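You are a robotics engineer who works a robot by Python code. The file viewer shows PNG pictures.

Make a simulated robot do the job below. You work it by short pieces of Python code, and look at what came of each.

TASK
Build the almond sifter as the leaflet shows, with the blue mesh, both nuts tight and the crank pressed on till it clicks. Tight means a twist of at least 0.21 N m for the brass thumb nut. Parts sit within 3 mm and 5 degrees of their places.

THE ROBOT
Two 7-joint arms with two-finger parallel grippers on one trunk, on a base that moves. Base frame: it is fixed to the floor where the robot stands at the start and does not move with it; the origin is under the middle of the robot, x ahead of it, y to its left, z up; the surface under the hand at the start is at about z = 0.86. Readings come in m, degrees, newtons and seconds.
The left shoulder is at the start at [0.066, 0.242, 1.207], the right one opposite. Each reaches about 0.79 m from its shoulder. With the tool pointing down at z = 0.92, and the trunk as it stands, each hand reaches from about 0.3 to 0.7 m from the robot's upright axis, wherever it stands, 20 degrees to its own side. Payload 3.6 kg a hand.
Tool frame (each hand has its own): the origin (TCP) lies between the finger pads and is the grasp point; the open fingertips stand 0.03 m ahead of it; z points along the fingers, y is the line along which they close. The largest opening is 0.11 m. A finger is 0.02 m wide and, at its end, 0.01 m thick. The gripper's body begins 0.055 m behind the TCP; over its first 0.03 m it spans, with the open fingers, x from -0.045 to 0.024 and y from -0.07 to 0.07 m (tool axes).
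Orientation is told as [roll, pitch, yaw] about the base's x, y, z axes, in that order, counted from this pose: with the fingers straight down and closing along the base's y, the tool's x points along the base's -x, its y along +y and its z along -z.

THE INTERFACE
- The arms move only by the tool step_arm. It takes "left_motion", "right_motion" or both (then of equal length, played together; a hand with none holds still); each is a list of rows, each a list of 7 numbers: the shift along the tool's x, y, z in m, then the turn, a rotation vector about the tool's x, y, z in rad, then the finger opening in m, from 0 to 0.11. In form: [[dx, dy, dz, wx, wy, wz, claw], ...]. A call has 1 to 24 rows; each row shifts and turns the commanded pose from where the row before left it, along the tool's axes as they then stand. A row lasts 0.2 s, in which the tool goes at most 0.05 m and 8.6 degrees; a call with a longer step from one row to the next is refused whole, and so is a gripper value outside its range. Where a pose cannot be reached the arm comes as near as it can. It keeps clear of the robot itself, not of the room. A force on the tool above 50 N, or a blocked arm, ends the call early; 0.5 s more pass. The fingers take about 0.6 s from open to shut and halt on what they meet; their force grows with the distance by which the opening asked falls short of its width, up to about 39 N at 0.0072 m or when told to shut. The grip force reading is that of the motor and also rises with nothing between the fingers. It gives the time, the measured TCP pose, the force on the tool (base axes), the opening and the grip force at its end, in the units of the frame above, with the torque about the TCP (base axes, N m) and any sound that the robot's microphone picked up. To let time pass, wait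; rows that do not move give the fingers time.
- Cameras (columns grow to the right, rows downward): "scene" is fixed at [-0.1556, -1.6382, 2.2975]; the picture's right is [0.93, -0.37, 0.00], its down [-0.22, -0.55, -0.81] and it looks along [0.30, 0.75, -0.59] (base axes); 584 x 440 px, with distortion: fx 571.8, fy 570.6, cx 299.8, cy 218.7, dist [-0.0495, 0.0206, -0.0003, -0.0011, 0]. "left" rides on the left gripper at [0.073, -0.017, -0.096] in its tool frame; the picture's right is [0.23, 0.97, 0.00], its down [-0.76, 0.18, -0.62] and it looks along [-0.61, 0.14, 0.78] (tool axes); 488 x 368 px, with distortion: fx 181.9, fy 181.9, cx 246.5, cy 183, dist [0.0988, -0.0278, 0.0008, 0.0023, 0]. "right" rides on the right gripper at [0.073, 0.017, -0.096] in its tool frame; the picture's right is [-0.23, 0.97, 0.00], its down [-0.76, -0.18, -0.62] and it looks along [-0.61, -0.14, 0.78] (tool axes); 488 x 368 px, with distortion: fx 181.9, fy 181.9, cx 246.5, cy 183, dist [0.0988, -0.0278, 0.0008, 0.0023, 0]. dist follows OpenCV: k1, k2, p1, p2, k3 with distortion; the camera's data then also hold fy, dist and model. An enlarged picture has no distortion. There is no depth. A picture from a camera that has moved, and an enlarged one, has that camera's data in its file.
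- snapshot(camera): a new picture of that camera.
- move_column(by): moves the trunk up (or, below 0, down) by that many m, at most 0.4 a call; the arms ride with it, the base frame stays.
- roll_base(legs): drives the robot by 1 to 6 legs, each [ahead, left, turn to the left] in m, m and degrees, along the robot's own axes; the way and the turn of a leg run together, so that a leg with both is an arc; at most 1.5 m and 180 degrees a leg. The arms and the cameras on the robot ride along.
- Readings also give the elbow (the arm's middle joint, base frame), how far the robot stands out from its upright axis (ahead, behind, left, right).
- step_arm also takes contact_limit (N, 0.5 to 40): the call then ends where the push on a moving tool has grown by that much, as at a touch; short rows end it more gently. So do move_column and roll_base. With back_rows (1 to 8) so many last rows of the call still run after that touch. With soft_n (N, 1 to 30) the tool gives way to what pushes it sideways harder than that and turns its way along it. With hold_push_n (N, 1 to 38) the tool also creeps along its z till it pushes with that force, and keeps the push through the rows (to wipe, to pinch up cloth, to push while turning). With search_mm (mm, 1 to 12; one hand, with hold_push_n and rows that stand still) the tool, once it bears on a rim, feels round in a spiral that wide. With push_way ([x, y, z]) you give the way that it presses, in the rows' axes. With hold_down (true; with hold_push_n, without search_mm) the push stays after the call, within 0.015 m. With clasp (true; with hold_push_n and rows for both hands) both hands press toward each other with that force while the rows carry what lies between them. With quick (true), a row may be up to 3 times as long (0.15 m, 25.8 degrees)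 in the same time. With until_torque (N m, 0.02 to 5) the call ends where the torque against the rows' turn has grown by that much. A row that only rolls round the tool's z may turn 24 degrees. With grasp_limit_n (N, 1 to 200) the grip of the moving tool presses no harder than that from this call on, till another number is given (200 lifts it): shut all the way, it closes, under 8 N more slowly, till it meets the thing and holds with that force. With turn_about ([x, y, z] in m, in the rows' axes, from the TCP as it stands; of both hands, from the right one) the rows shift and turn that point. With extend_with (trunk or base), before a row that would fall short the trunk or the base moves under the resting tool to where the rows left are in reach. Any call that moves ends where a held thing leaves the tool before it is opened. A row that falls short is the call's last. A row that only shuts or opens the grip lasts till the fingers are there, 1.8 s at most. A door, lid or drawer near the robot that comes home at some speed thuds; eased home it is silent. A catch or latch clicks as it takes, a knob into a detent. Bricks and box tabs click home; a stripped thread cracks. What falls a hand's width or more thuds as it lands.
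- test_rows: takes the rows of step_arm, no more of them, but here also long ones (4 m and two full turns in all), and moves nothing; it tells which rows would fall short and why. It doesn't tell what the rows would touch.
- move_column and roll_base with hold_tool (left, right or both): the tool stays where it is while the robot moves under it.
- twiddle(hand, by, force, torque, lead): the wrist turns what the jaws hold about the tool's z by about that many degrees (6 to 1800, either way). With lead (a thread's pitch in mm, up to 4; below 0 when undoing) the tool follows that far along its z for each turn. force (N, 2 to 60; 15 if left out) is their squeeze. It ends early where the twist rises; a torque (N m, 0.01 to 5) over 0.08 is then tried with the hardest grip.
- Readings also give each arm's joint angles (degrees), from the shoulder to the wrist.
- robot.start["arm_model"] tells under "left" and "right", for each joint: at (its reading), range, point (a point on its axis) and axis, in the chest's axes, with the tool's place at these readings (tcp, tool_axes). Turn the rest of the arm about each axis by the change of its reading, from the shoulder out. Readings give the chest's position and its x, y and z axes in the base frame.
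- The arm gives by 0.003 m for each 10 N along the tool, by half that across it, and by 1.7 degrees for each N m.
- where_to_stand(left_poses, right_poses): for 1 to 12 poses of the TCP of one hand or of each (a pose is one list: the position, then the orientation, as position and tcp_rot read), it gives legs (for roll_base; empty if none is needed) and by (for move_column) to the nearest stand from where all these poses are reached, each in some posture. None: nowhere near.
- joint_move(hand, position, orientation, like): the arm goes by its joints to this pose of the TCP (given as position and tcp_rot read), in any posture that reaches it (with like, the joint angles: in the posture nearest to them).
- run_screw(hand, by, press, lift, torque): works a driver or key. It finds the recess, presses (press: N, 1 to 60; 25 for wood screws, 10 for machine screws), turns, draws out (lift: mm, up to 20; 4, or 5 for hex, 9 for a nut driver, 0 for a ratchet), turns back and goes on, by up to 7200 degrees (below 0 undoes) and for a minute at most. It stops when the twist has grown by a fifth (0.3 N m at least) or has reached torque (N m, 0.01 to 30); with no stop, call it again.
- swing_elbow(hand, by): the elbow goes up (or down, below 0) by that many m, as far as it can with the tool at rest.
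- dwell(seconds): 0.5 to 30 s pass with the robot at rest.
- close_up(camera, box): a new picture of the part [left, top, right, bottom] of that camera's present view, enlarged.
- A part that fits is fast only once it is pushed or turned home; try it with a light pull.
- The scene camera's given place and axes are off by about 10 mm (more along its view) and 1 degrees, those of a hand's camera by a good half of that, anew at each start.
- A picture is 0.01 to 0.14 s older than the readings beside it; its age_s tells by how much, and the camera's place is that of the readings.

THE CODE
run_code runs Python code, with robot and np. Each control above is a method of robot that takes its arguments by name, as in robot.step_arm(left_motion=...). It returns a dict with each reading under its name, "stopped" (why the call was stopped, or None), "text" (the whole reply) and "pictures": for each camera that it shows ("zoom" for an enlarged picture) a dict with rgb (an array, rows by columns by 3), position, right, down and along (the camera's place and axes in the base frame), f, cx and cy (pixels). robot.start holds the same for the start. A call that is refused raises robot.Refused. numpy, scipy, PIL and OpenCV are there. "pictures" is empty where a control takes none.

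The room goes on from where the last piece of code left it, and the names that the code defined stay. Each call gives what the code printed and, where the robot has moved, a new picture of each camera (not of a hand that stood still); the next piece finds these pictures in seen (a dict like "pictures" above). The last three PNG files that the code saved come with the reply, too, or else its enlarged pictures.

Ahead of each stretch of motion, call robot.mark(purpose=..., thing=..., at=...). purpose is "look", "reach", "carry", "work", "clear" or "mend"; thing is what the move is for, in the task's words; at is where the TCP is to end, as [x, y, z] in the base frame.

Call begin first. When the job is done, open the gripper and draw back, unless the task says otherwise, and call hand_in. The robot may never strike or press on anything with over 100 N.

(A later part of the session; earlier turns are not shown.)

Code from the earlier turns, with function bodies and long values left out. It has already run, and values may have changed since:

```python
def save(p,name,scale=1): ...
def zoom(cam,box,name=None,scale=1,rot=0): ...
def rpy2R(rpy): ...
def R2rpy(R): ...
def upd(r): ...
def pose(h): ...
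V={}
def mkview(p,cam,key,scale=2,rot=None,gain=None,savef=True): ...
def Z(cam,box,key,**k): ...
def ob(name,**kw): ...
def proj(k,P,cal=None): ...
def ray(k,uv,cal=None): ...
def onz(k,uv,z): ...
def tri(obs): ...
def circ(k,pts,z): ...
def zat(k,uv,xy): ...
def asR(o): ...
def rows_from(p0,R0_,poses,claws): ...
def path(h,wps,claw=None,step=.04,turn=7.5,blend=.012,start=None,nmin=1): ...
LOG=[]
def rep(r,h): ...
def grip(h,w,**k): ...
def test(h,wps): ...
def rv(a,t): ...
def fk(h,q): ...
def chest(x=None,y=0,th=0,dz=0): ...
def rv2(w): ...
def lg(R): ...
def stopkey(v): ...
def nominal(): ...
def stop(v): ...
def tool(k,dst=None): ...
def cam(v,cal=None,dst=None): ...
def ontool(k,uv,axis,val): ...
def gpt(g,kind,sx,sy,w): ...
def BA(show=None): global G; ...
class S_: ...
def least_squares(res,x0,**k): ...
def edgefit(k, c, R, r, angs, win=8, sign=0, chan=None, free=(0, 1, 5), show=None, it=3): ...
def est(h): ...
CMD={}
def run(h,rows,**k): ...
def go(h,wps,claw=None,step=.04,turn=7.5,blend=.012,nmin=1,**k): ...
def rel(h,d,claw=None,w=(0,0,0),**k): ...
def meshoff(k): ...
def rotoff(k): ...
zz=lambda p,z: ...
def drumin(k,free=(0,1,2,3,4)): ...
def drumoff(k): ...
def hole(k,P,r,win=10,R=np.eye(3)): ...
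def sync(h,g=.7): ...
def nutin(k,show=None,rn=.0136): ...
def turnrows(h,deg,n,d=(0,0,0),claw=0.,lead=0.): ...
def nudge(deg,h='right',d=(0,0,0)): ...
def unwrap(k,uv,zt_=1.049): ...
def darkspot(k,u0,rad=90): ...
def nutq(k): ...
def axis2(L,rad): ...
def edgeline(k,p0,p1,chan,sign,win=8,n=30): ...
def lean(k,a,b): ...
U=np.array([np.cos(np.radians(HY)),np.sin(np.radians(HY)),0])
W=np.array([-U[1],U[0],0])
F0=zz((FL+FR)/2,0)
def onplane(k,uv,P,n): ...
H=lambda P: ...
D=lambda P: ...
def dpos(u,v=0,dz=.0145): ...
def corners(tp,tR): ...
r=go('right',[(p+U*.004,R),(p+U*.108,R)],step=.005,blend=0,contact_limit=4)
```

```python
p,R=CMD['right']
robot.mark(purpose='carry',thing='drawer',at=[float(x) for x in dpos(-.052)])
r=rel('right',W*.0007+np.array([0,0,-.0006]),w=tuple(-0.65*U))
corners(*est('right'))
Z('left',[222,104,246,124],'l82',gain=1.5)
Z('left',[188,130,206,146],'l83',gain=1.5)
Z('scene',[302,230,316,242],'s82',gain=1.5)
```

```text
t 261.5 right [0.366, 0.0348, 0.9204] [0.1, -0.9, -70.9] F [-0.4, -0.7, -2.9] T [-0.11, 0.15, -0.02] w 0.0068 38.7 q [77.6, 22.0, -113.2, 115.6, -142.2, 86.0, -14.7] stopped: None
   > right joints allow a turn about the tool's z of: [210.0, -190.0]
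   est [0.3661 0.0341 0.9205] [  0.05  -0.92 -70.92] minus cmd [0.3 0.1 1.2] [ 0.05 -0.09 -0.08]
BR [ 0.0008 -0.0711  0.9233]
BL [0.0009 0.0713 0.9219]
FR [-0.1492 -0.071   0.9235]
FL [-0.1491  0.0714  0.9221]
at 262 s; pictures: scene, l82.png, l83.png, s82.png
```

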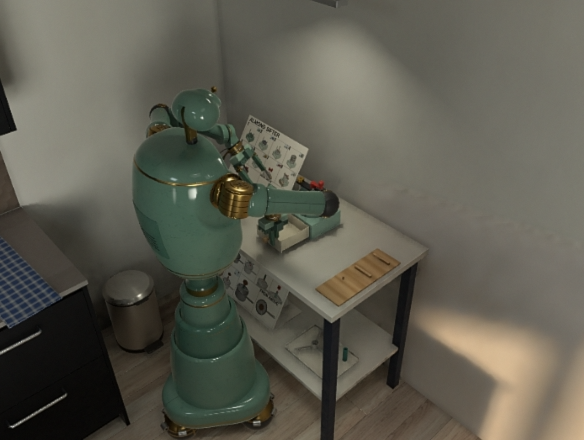

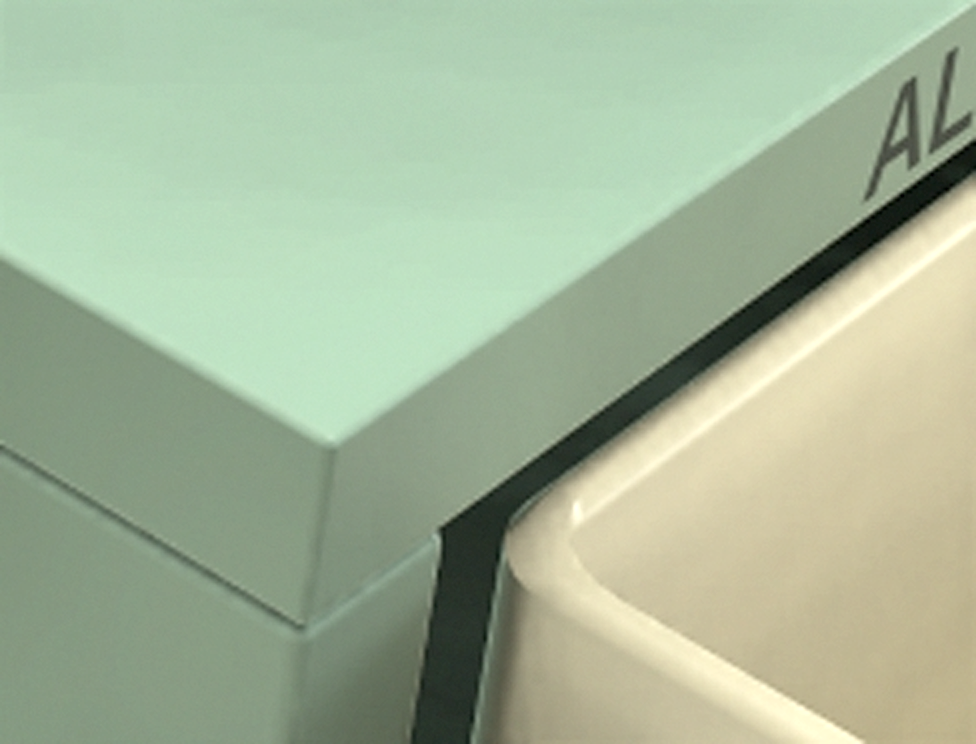

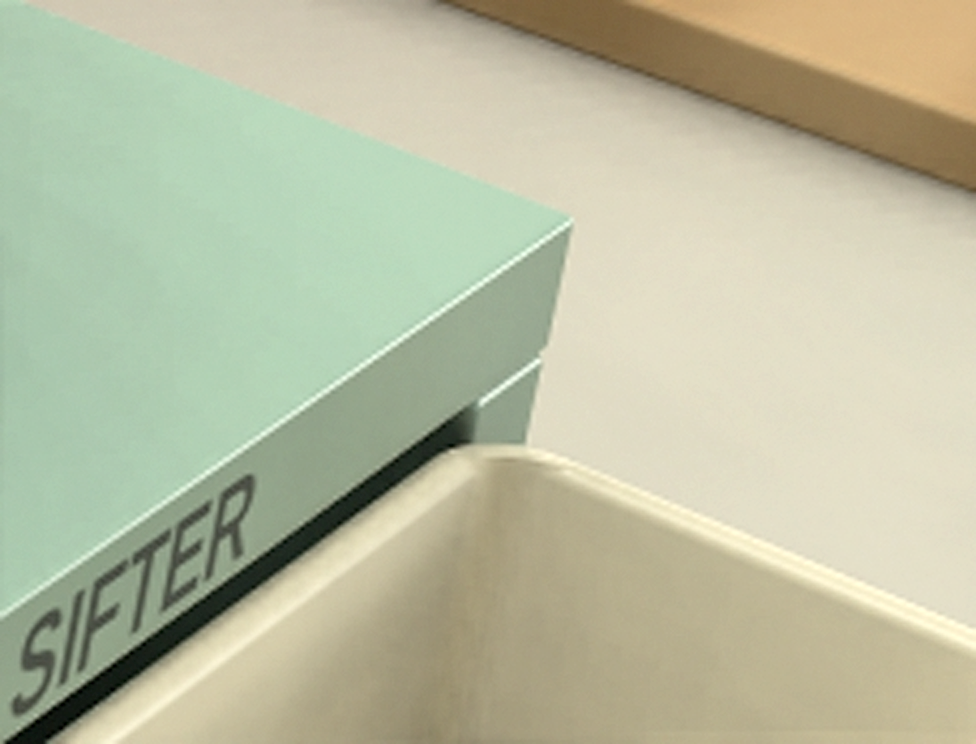

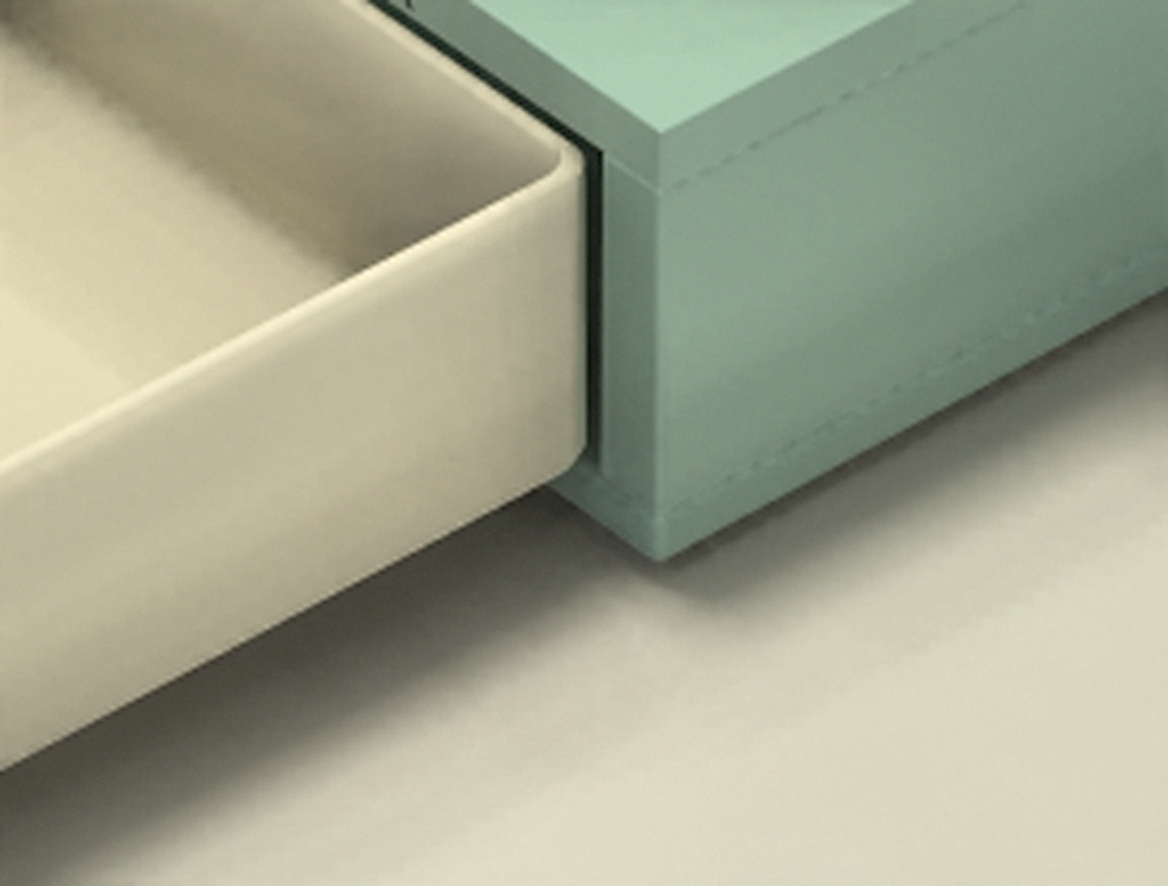

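```python
CMD['right']=est('right'); p,R=CMD['right']
d=W*.0004+np.array([0,0,-.0007])
r=go('right',[(p+d,R),(p+d+U*.004,R),(p+d+U*.096,R)],step=.005,blend=0,contact_limit=4)
corners(*est('right'))
Z('left',[150,60,280,170],'l84')
Z('scene',[275,195,345,250],'s84')
```

```text
t 262.5 right [0.366, 0.0349, 0.9203] [0.2, -0.9, -71.0] F [-1.1, -0.7, -2.1] T [-0.11, 0.09, -0.03] w 0.0068 38.6 q [77.6, 21.9, -113.3, 115.6, -142.2, 86.0, -14.7] stopped: stopped in row 2 (right hand): the force on the tool changed by as much as was asked; the commanded pose now lies on the row's line, as far along as the tool got
   > right joints allow a turn about the tool's z of: [210.0, -190.0]
   > stopped in row 2 (right hand): the force on the tool changed by as much as was asked; the commanded pose now lies on the row's line, as far along as the tool got
   est [0.366  0.0342 0.9203] [  0.12  -0.95 -70.98] minus cmd [-90.6 -31.7   0.5] [ 0.07 -0.03 -0.06]
BR [ 0.0008 -0.0711  0.9234]
BL [0.001  0.0713 0.9219]
FR [-0.1492 -0.0708  0.9234]
FL [-0.149   0.0716  0.9219]
at 262 s; pictures: scene, l84.png, s84.png
```

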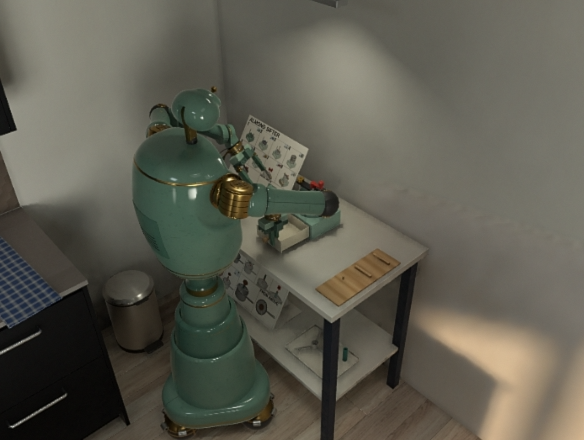

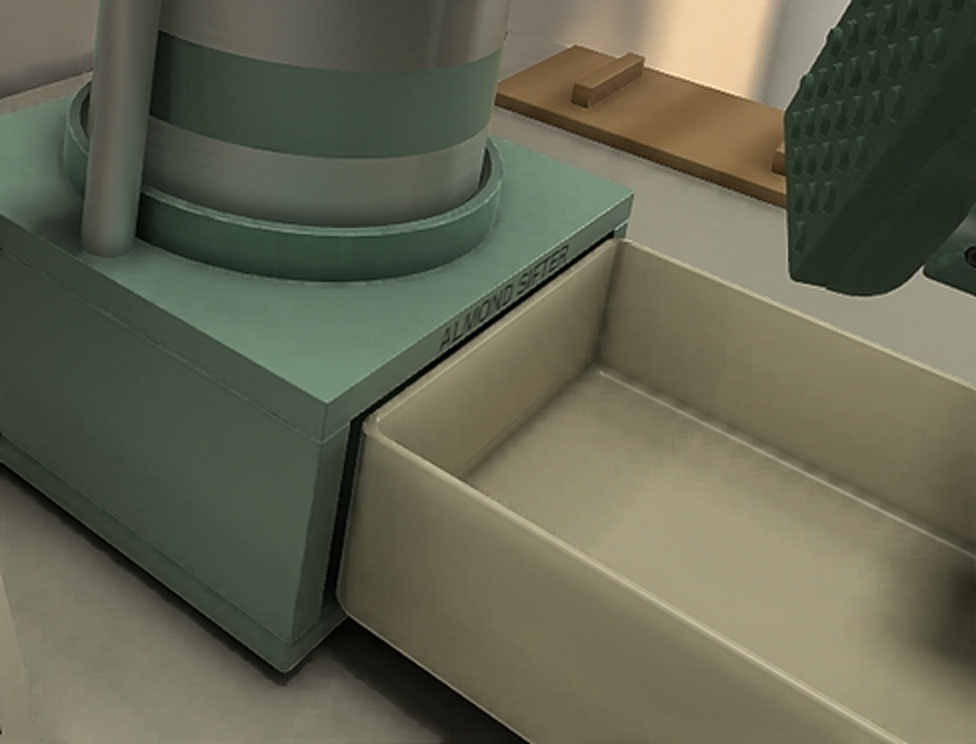

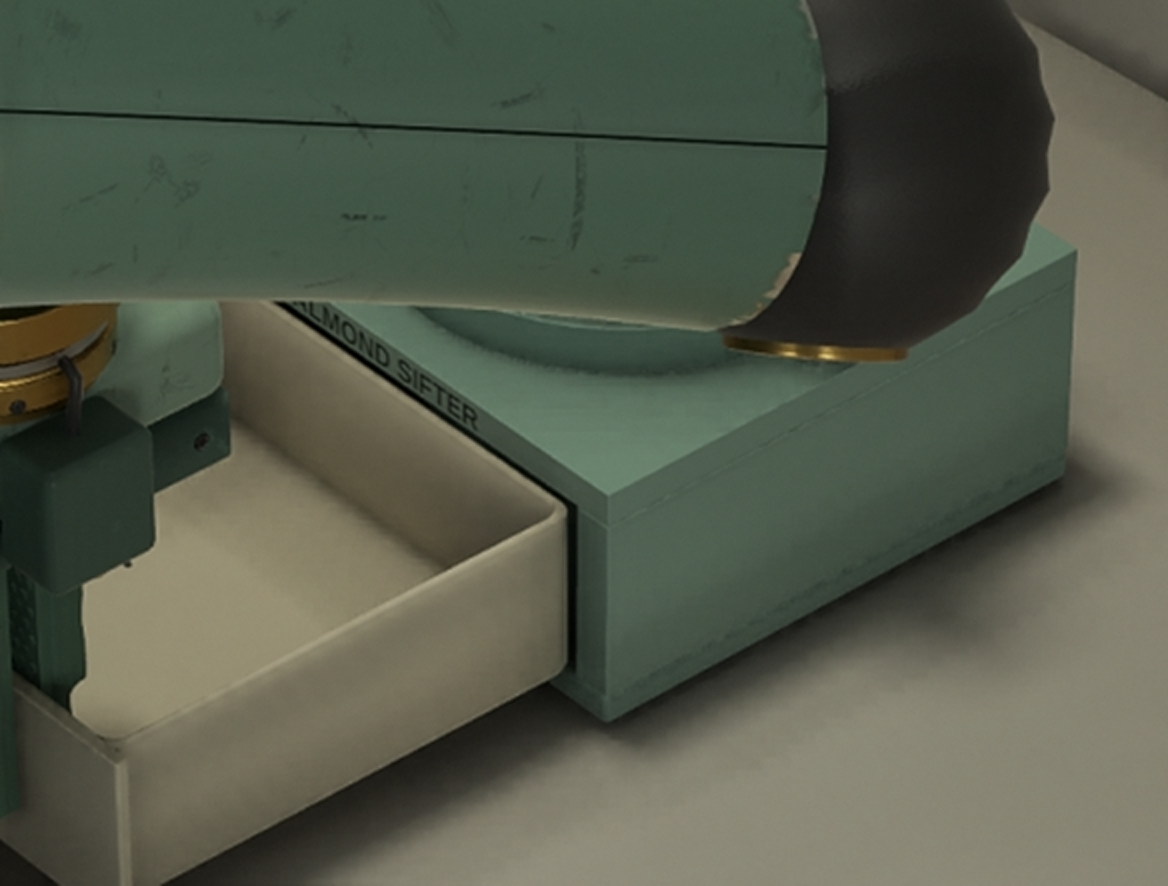

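```python
for L in LOG[-8:]:
    F=np.array(L['right_ft_force']);T=np.array(L['right_ft_torque'])
    print(L['t'],H(np.array(L['right_position'])),L['right_tcp_rot'],'F',np.round([F@U,F@W,F[2]],2),'T',np.round([T@U,T@W,T[2]],3),L['right_grip_width'],bool(L['stopped']))
Z('left',[222,64,252,94],'l85',gain=1.8)
Z('left',[222,104,246,124],'l86',gain=1.5)
Z('scene',[302,230,316,242],'s85',gain=2)
```

```text
249.7 [ 0.0813 -0.0012  1.0748] [0.2, -2.2, -70.8] F [ 0.48  0.47 -0.8 ] T [ 0.019 -0.007  0.02 ] 0.0399 False
253.6 [-0.1626 -0.2423  0.9574] [0.1, -0.5, -67.6] F [ 0.6   0.21 -0.4 ] T [ 0.006 -0.013 -0.02 ] 0.0399 False
256.1 [-0.1641 -0.2426  0.9061] [0.3, -0.2, -68.0] F [0.32 0.31 0.8 ] T [-0.025  0.019  0.01 ] 0.0261 False
256.7 [-0.1637 -0.2422  0.9059] [0.2, -0.4, -67.9] F [0.32 0.63 0.8 ] T [-0.041  0.004  0.01 ] 0.0068 False
259.5 [-0.1602 -0.029   0.9186] [0.0, -0.2, -70.8] F [ 0.28 -0.73 -1.3 ] T [-0.059  0.105 -0.01 ] 0.0068 False
260.9 [-0.1482 -0.0315  0.92  ] [0.0, -0.1, -70.8] F [-1.05 -0.59 -1.6 ] T [-0.087  0.147  0.   ] 0.0068 True
261.5 [-0.1479 -0.0305  0.9204] [0.1, -0.9, -70.9] F [-0.61 -0.53 -2.9 ] T [-0.055  0.178 -0.02 ] 0.0068 False
262.5 [-0.1479 -0.0304  0.9203] [0.2, -0.9, -71.0] F [-1.27 -0.3  -2.1 ] T [-0.074  0.121 -0.03 ] 0.0068 True
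at 262 s; pictures: l85.png, l86.png, s85.png
```

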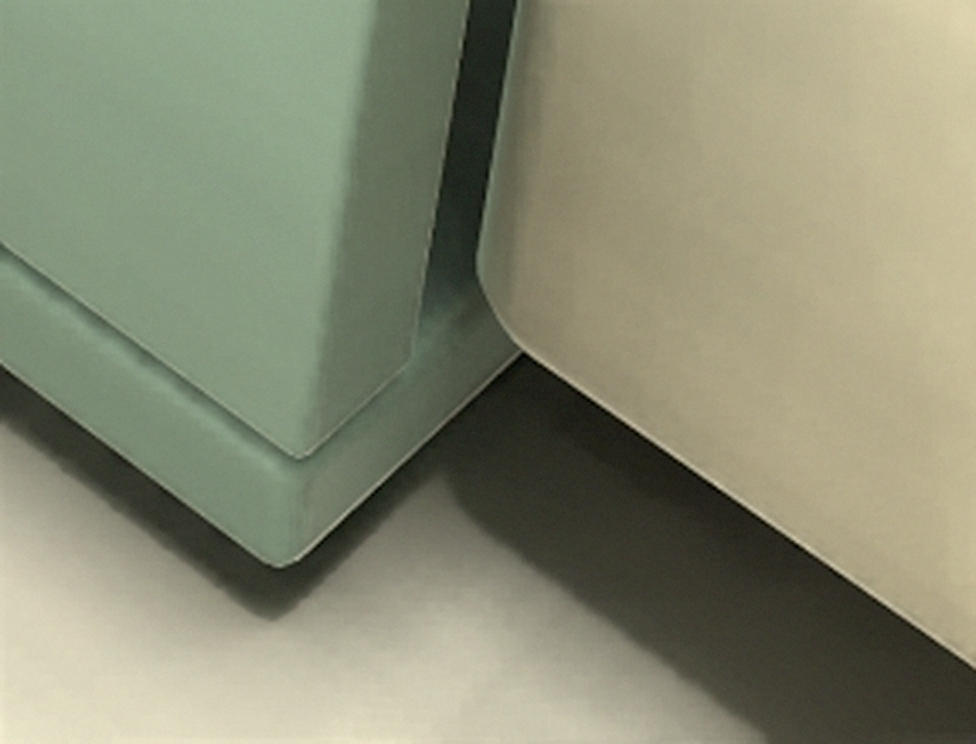

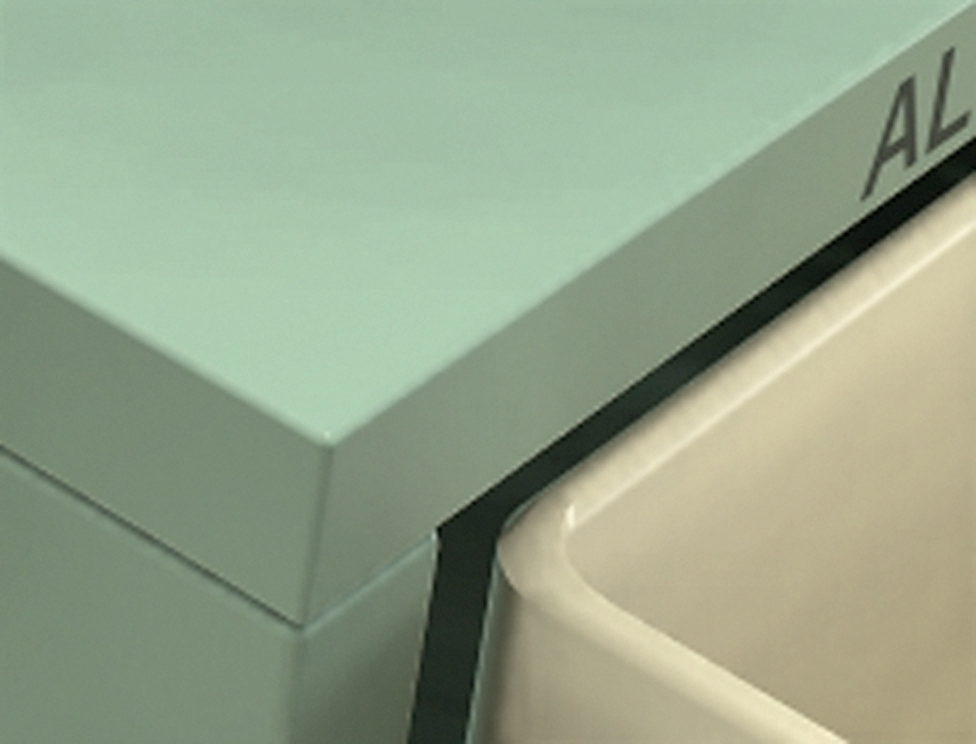

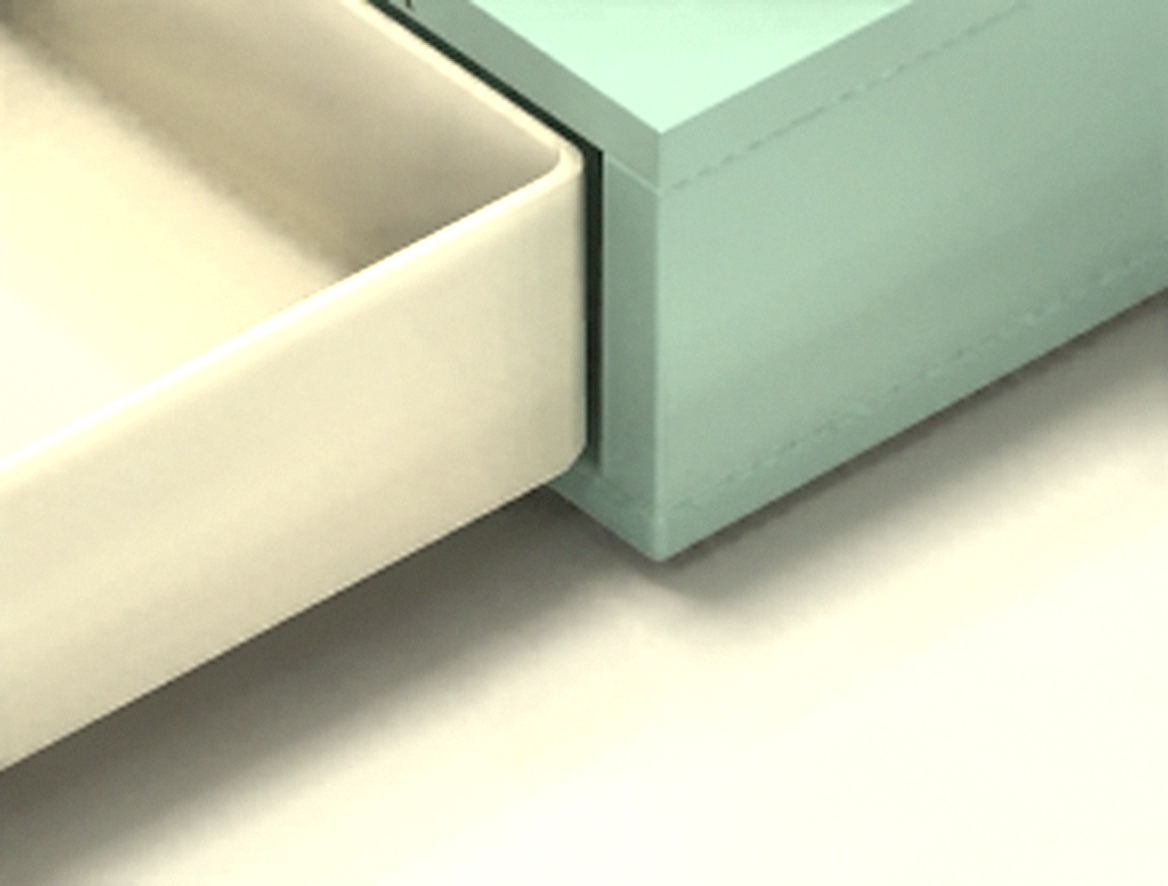

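```python
Z('left',[188,130,206,146],'l87',gain=1.2)
Z('scene',[302,230,316,242],'s87',gain=1.3)
from PIL import Image, ImageOps
a=Image.open('l87.png').crop((380,180,780,580)).resize((1200,1200),Image.BICUBIC); ImageOps.autocontrast(a).save('a.png')
b=Image.open('s87.png').crop((420,40,720,340)).resize((1200,1200),Image.BICUBIC); ImageOps.autocontrast(b).save('b.png')
c=Image.open('s87.png').crop((420,320,720,620)).resize((1200,1200),Image.BICUBIC); ImageOps.autocontrast(c).save('c.png')
```

```text
at 262 s; pictures: a.png, b.png, c.png
```

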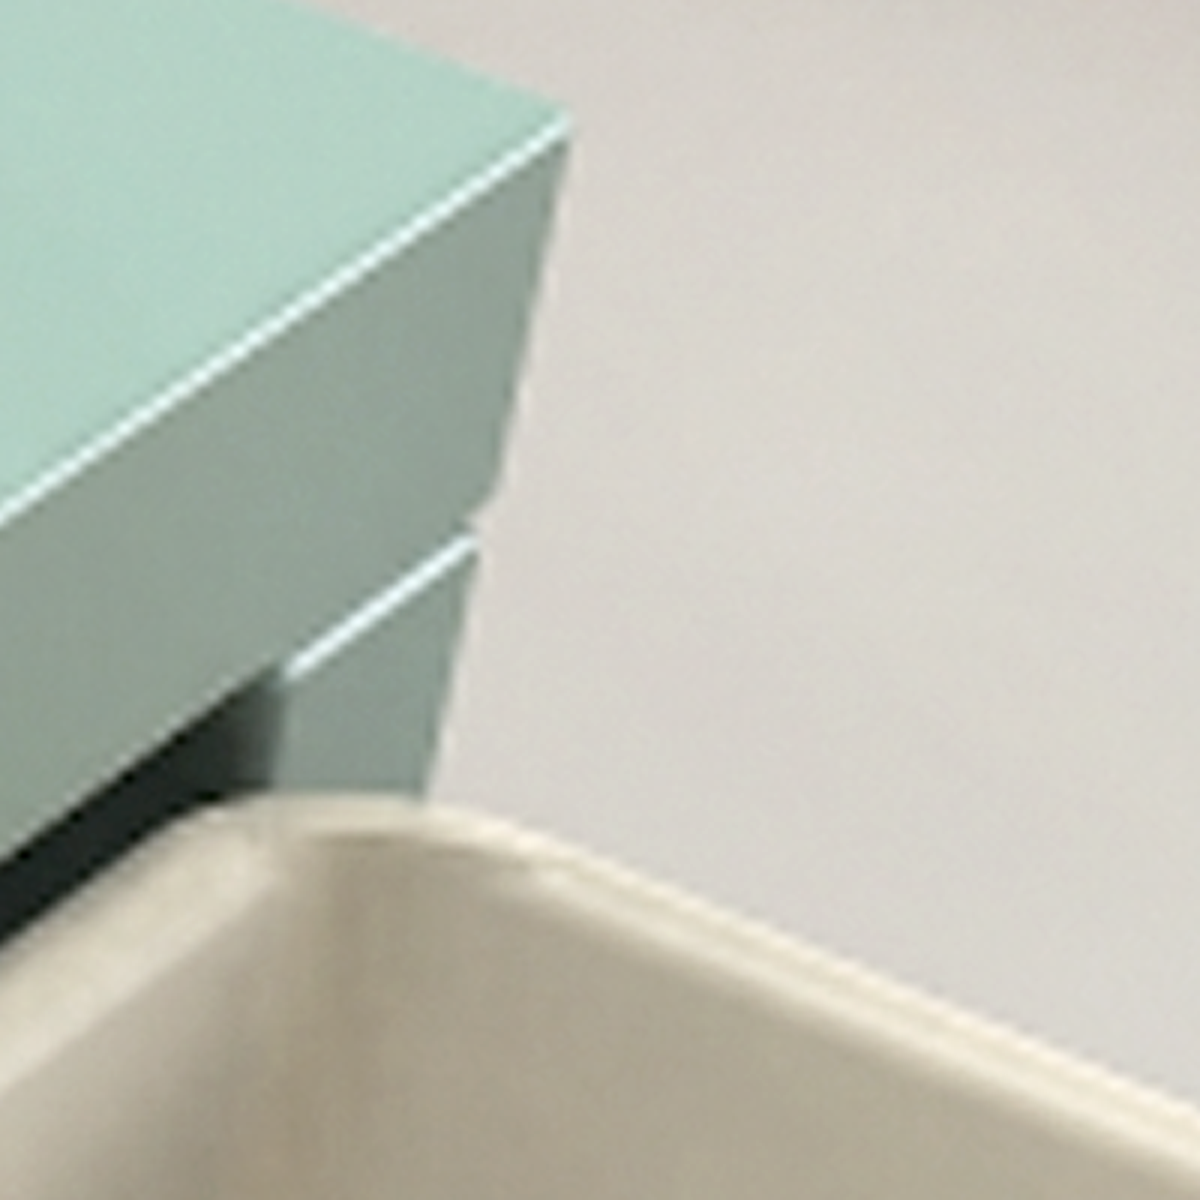

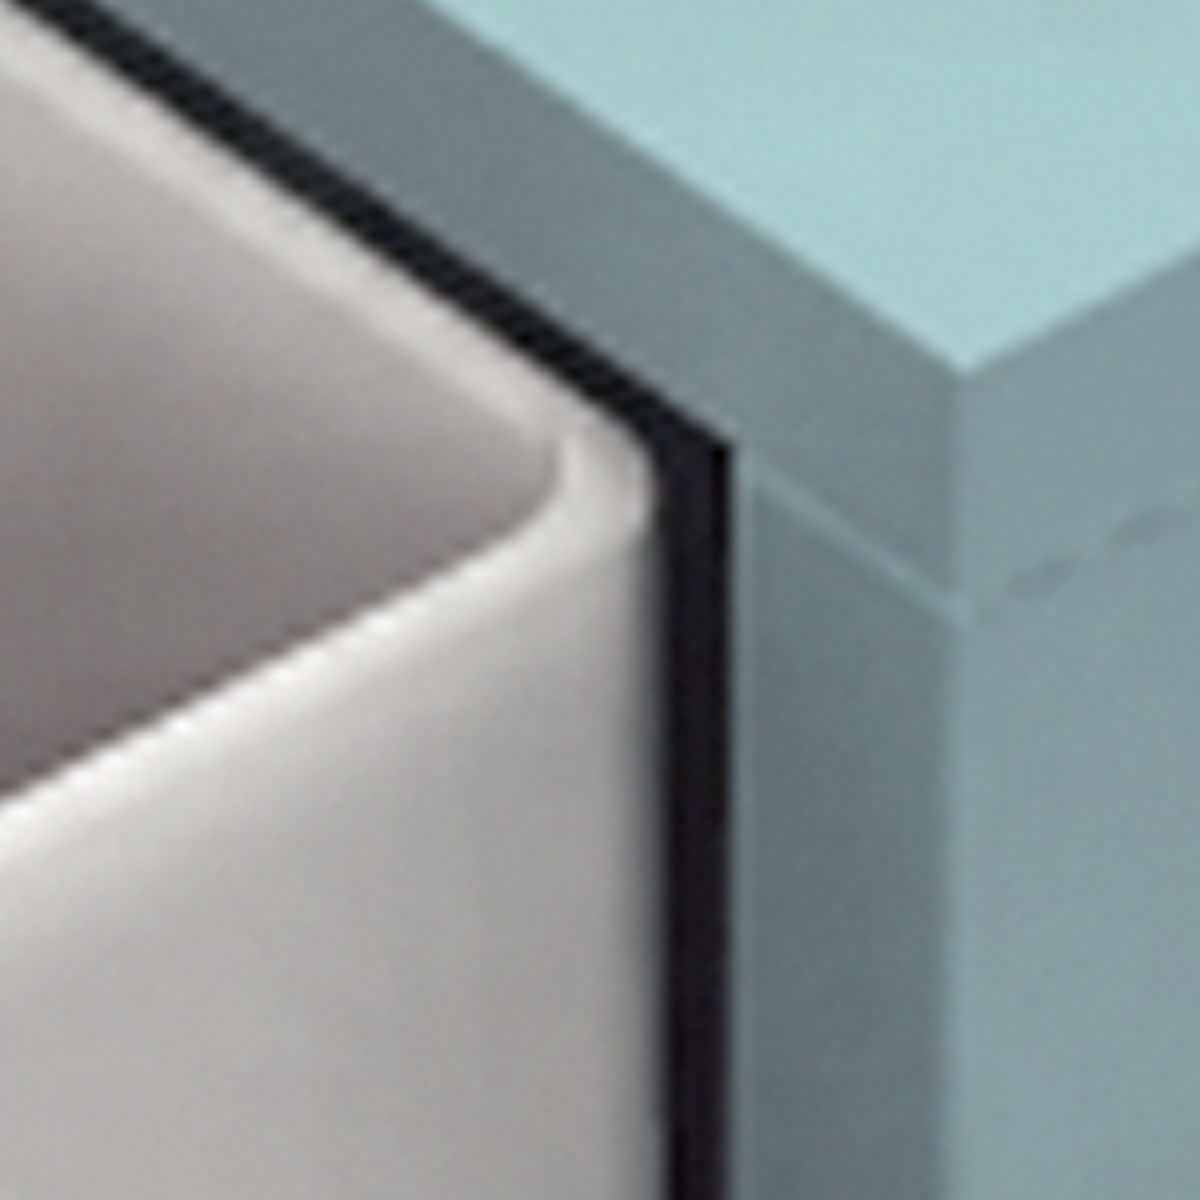

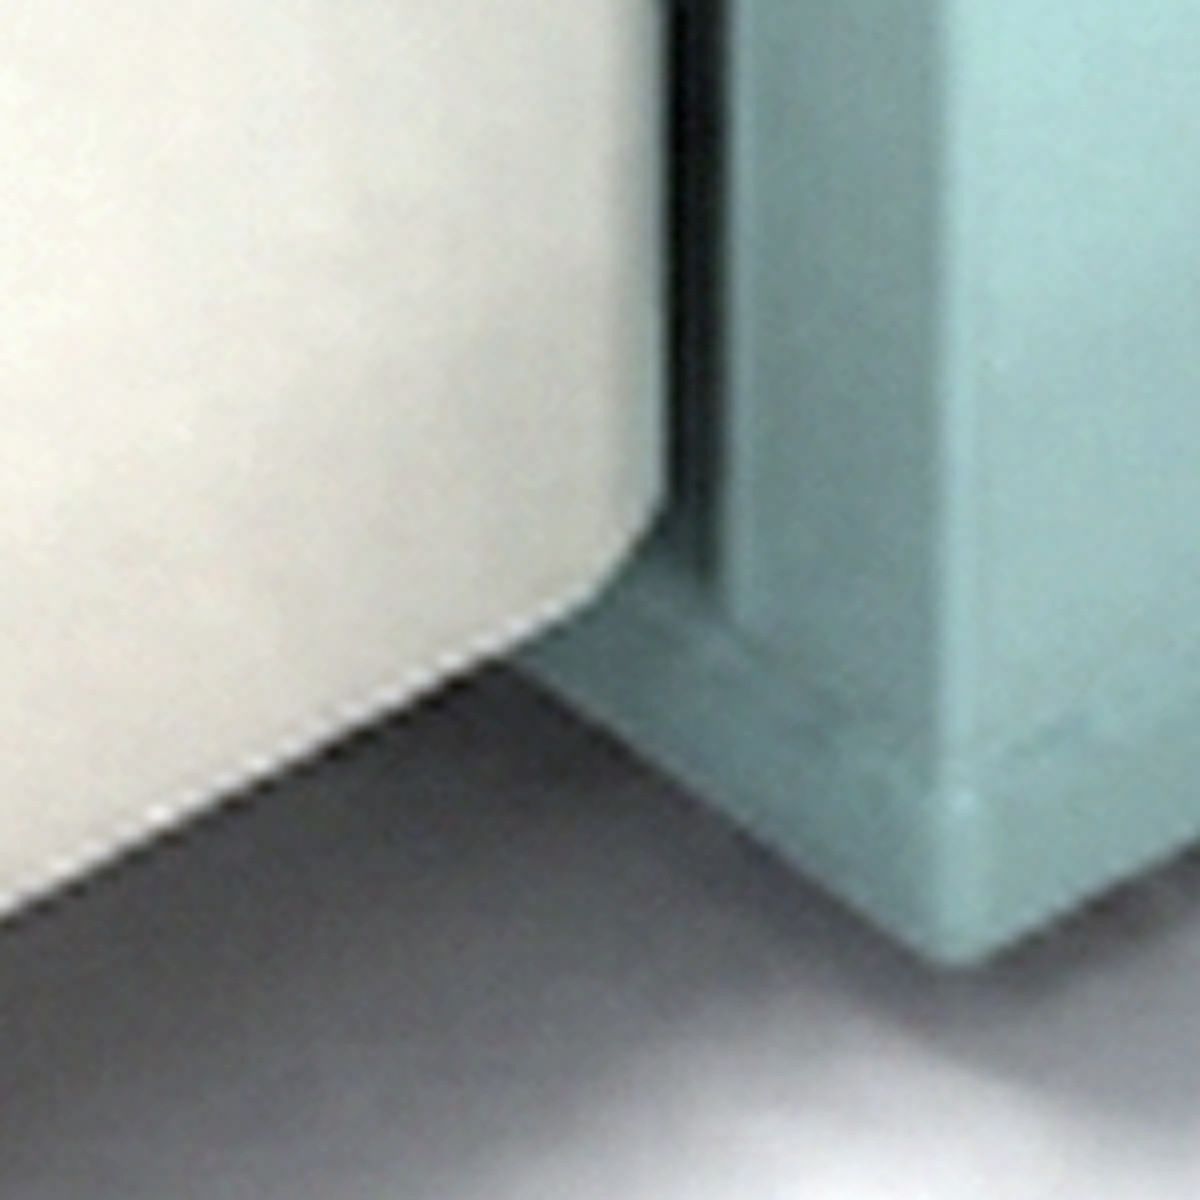

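```python
def proj(k,P):
    v=V[k]; c=v['R'].T@(P-v['pos']); return np.array([v['cx']+v['f']*c[0]/c[2],v['cy']+v['fy']*c[1]/c[2]])
def jac(k,P,s): return np.array([(proj(k,P+a*.001)-proj(k,P))*s for a in (U,W,np.array([0,0,1.]))]).T
PR=zz(F0-W*.078,.928)
Ja=jac('l87',PR,3);Jb=jac('s87',PR,4)
print(Ja,Jb)
def onu0(J,o,uv): return np.linalg.solve(J[:,1:],np.array(uv,float)-o)
oa=np.array([572,125.]);ob=np.array([965,375.])
print('a opening',onu0(Ja,oa,(283,668)),'lintel',onu0(Ja,oa,(0,858)),'drawer top',onu0(Ja,oa,(0,947)),onu0(Ja,oa,(180,818)))
print('b opening',onu0(Jb,ob,(732,445)),'lintel',onu0(Jb,ob,(75,0)),'drawer top',onu0(Jb,ob,(10,0)),onu0(Jb,ob,(600,405)),'vert',onu0(Jb,ob,(657,500)))
def atz(J,o,uv,z): return np.linalg.solve(J[:,:2],np.array(uv,float)-o-J[:,2]*z)
for z in (-10,-11,-12,-13):
    print(z,'a outer',atz(Ja,oa,(540,830),z),atz(Ja,oa,(1200,1108),z),'a inner',atz(Ja,oa,(1200,1175),z),'b inner',atz(Jb,ob,(0,808),z),atz(Jb,ob,(500,540),z),'back',atz(Ja,oa,(0,947),z),atz(Jb,ob,(600,405),z))
oc=ob-np.array([0,1120])
print('c floor corner',onu0(Jb,oc,(725,635)),'seam',onu0(Jb,oc,(960,790)),'bottom',onu0(Jb,oc,(955,970)),'drawer bottom x',onu0(Jb,oc,(667,560)))
PL=zz(F0+W*.078,.928); Jl=jac('l86',PL,1); ol=np.array([328,440.]); print(Jl)
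print('l opening',onu0(Jl,ol,(438,527)),'lintel',onu0(Jl,ol,(700,338)),'drawer top',onu0(Jl,ol,(700,374)),onu0(Jl,ol,(530,500)),'vert',onu0(Jl,ol,(497,550)))
for z in (-10,-11,-12,-13): print(z,'inner',atz(Jl,ol,(620,605),z),atz(Jl,ol,(850,743),z))
PB=zz(F0+W*.078,.872); Jm=jac('l85',PB,1); om=np.array([302,462.])
print('m open',onu0(Jm,om,(412,365)),'base',onu0(Jm,om,(283,570)),'drawer x',onu0(Jm,om,(470,315)),Jm)
```

```text
[[-41.1859 -18.3558   8.961 ]
 [-17.3673  12.705  -40.1587]] [[ 23.1296 -20.1049   0.0962]
 [-12.081  -14.0178 -24.444 ]]
a opening [ 10.8136 -10.1002] lintel [26.3156 -9.9271] drawer top [ 25.036  -12.5481] [ 15.2933 -12.4182]
b opening [11.5438 -9.4837] lintel [ 44.2198 -10.0173] drawer top [ 47.444  -11.8663] [ 18.0992 -11.6065] vert [ 15.2533 -13.8609]
-10 a outer [-7.4832 13.652 ] [-23.5014  13.6369] a inner [-24.9619  16.914 ] b inner [-30.5135  12.8461] [-8.6537 13.1252] back [-1.8861 30.512 ] [-1.396  16.5009]
-11 a outer [-6.743 11.503] [-22.7612  11.4879] a inner [-24.2217  14.7649] b inner [-29.6446  13.841 ] [-7.7848 14.1201] back [-1.1459 28.363 ] [-0.5271 17.4958]
-12 a outer [-6.0028  9.354 ] [-22.021    9.3389] a inner [-23.4815  12.6159] b inner [-28.7756  14.8359] [-6.9158 15.115 ] back [-0.4057 26.214 ] [ 0.3419 18.4906]
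-13 a outer [-5.2626  7.205 ] [-21.2808   7.1899] a inner [-22.7413  10.4669] b inner [-27.9067  15.8308] [-6.0469 16.1099] back [ 0.3345 24.0649] [ 1.2108 19.4855]
c floor corner [ 11.6353 -63.1279] seam [ -0.0517 -62.7669] bottom [  0.1612 -70.2527] drawer bottom x [ 14.5269 -61.7179]
[[-16.6848 -12.215    3.1054]
 [-10.0363   8.4546 -18.1398]]
l opening [-11.599  -10.2022] lintel [-32.9264  -9.7234] drawer top [-33.4987 -11.9748] [-19.7139 -12.496 ] vert [-17.4441 -14.1944]
-10 inner [ -9.5996 -13.3349] [-23.3684 -13.3571]
-11 inner [ -8.8588 -14.6011] [-22.6276 -14.6232]
-12 inner [ -8.118  -15.8672] [-21.8868 -15.8893]
-13 inner [ -7.3772 -17.1333] [-21.146  -17.1555]
m open [-11.4244   0.1039] base [ 0.0625 -8.1649] drawer x [-17.4721   0.0564] [[-12.4176  -9.6081   2.2535]
 [ -9.0961   8.371  -13.1633]]
at 262 s; pictures: none, as the robot has not moved
```

```python
CMD['right']=est('right')
r=rel('right',-U*.001+W*.001+np.array([0,0,-.0009]),w=tuple(0.15*U))
corners(*est('right'))
Z('left',[222,104,246,124],'l88',gain=1.5)
Z('scene',[302,230,316,242],'s88',gain=1.3)
```

```text
t 263.2 right [0.366, 0.0353, 0.9204] [0.3, -1.0, -70.8] F [-0.9, -0.7, -1.7] T [-0.07, 0.06, 0.0] w 0.0068 39.3 q [77.5, 21.6, -113.4, 115.5, -142.5, 86.1, -14.4] stopped: None
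   > right joints allow a turn about the tool's z of: [210.0, -190.0]
   est [0.3659 0.0347 0.9199] [  0.24  -0.99 -70.89] minus cmd [ 1.1 -0.1  0.5] [ 0.12 -0.19  0.09]
BR [ 0.0009 -0.0703  0.9233]
BL [0.0009 0.0721 0.9217]
FR [-0.1491 -0.0703  0.923 ]
FL [-0.1491  0.0721  0.9214]
at 263 s; pictures: scene, l88.png, s88.png
```

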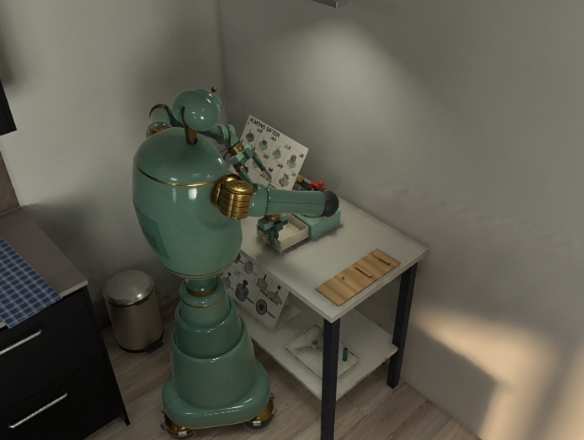

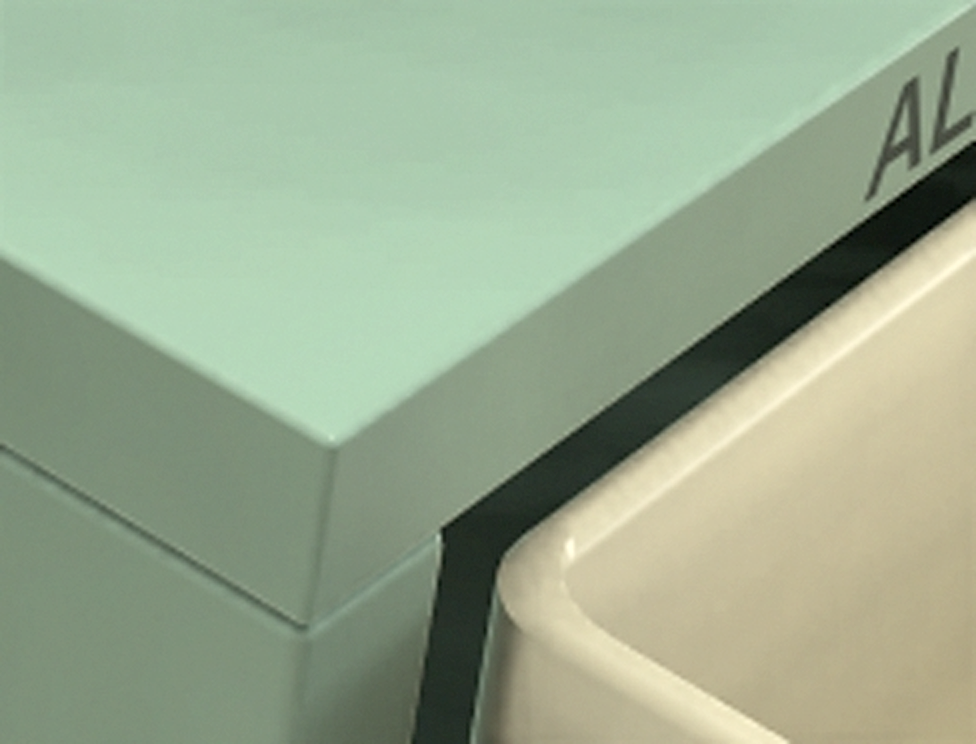

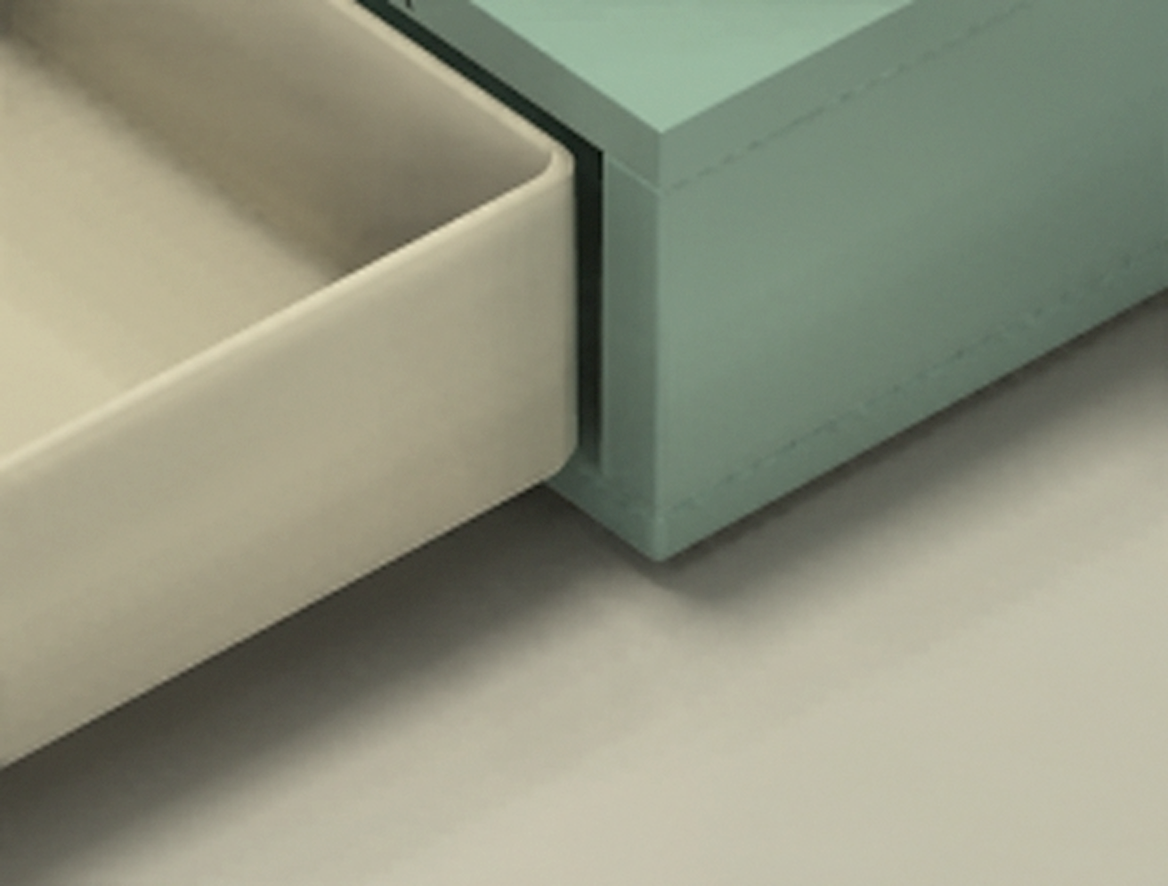

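```python
CMD['right']=est('right'); p,R=CMD['right']
d=np.array([0,0,-.0003])
r=go('right',[(p+d+U*.003,R),(p+d+U*.096,R)],step=.005,blend=0,contact_limit=4.5)
corners(*est('right'))
Z('left',[150,60,280,170],'l89')
Z('scene',[275,195,345,250],'s89')
```

```text
t 267.7 right [0.4558, 0.0665, 0.9198] [0.2, -1.0, -70.8] F [-0.7, 0.2, -2.1] T [-0.09, 0.1, 0.01] w 0.0068 38.6 q [79.6, 19.5, -109.7, 96.7, -130.9, 81.7, -31.4] stopped: None
   > right joints allow a turn about the tool's z of: [230.0, -150.0]
   est [0.4558 0.066  0.92  ] [  0.16  -1.02 -70.83] minus cmd [-0.8 -0.2  0.4] [-0.08 -0.03  0.05]
BR [ 0.0961 -0.0701  0.9232]
BL [0.096  0.0723 0.9215]
FR [-0.0539 -0.0702  0.9231]
FL [-0.054   0.0722  0.9215]
at 268 s; pictures: scene, right, l89.png, s89.png
```

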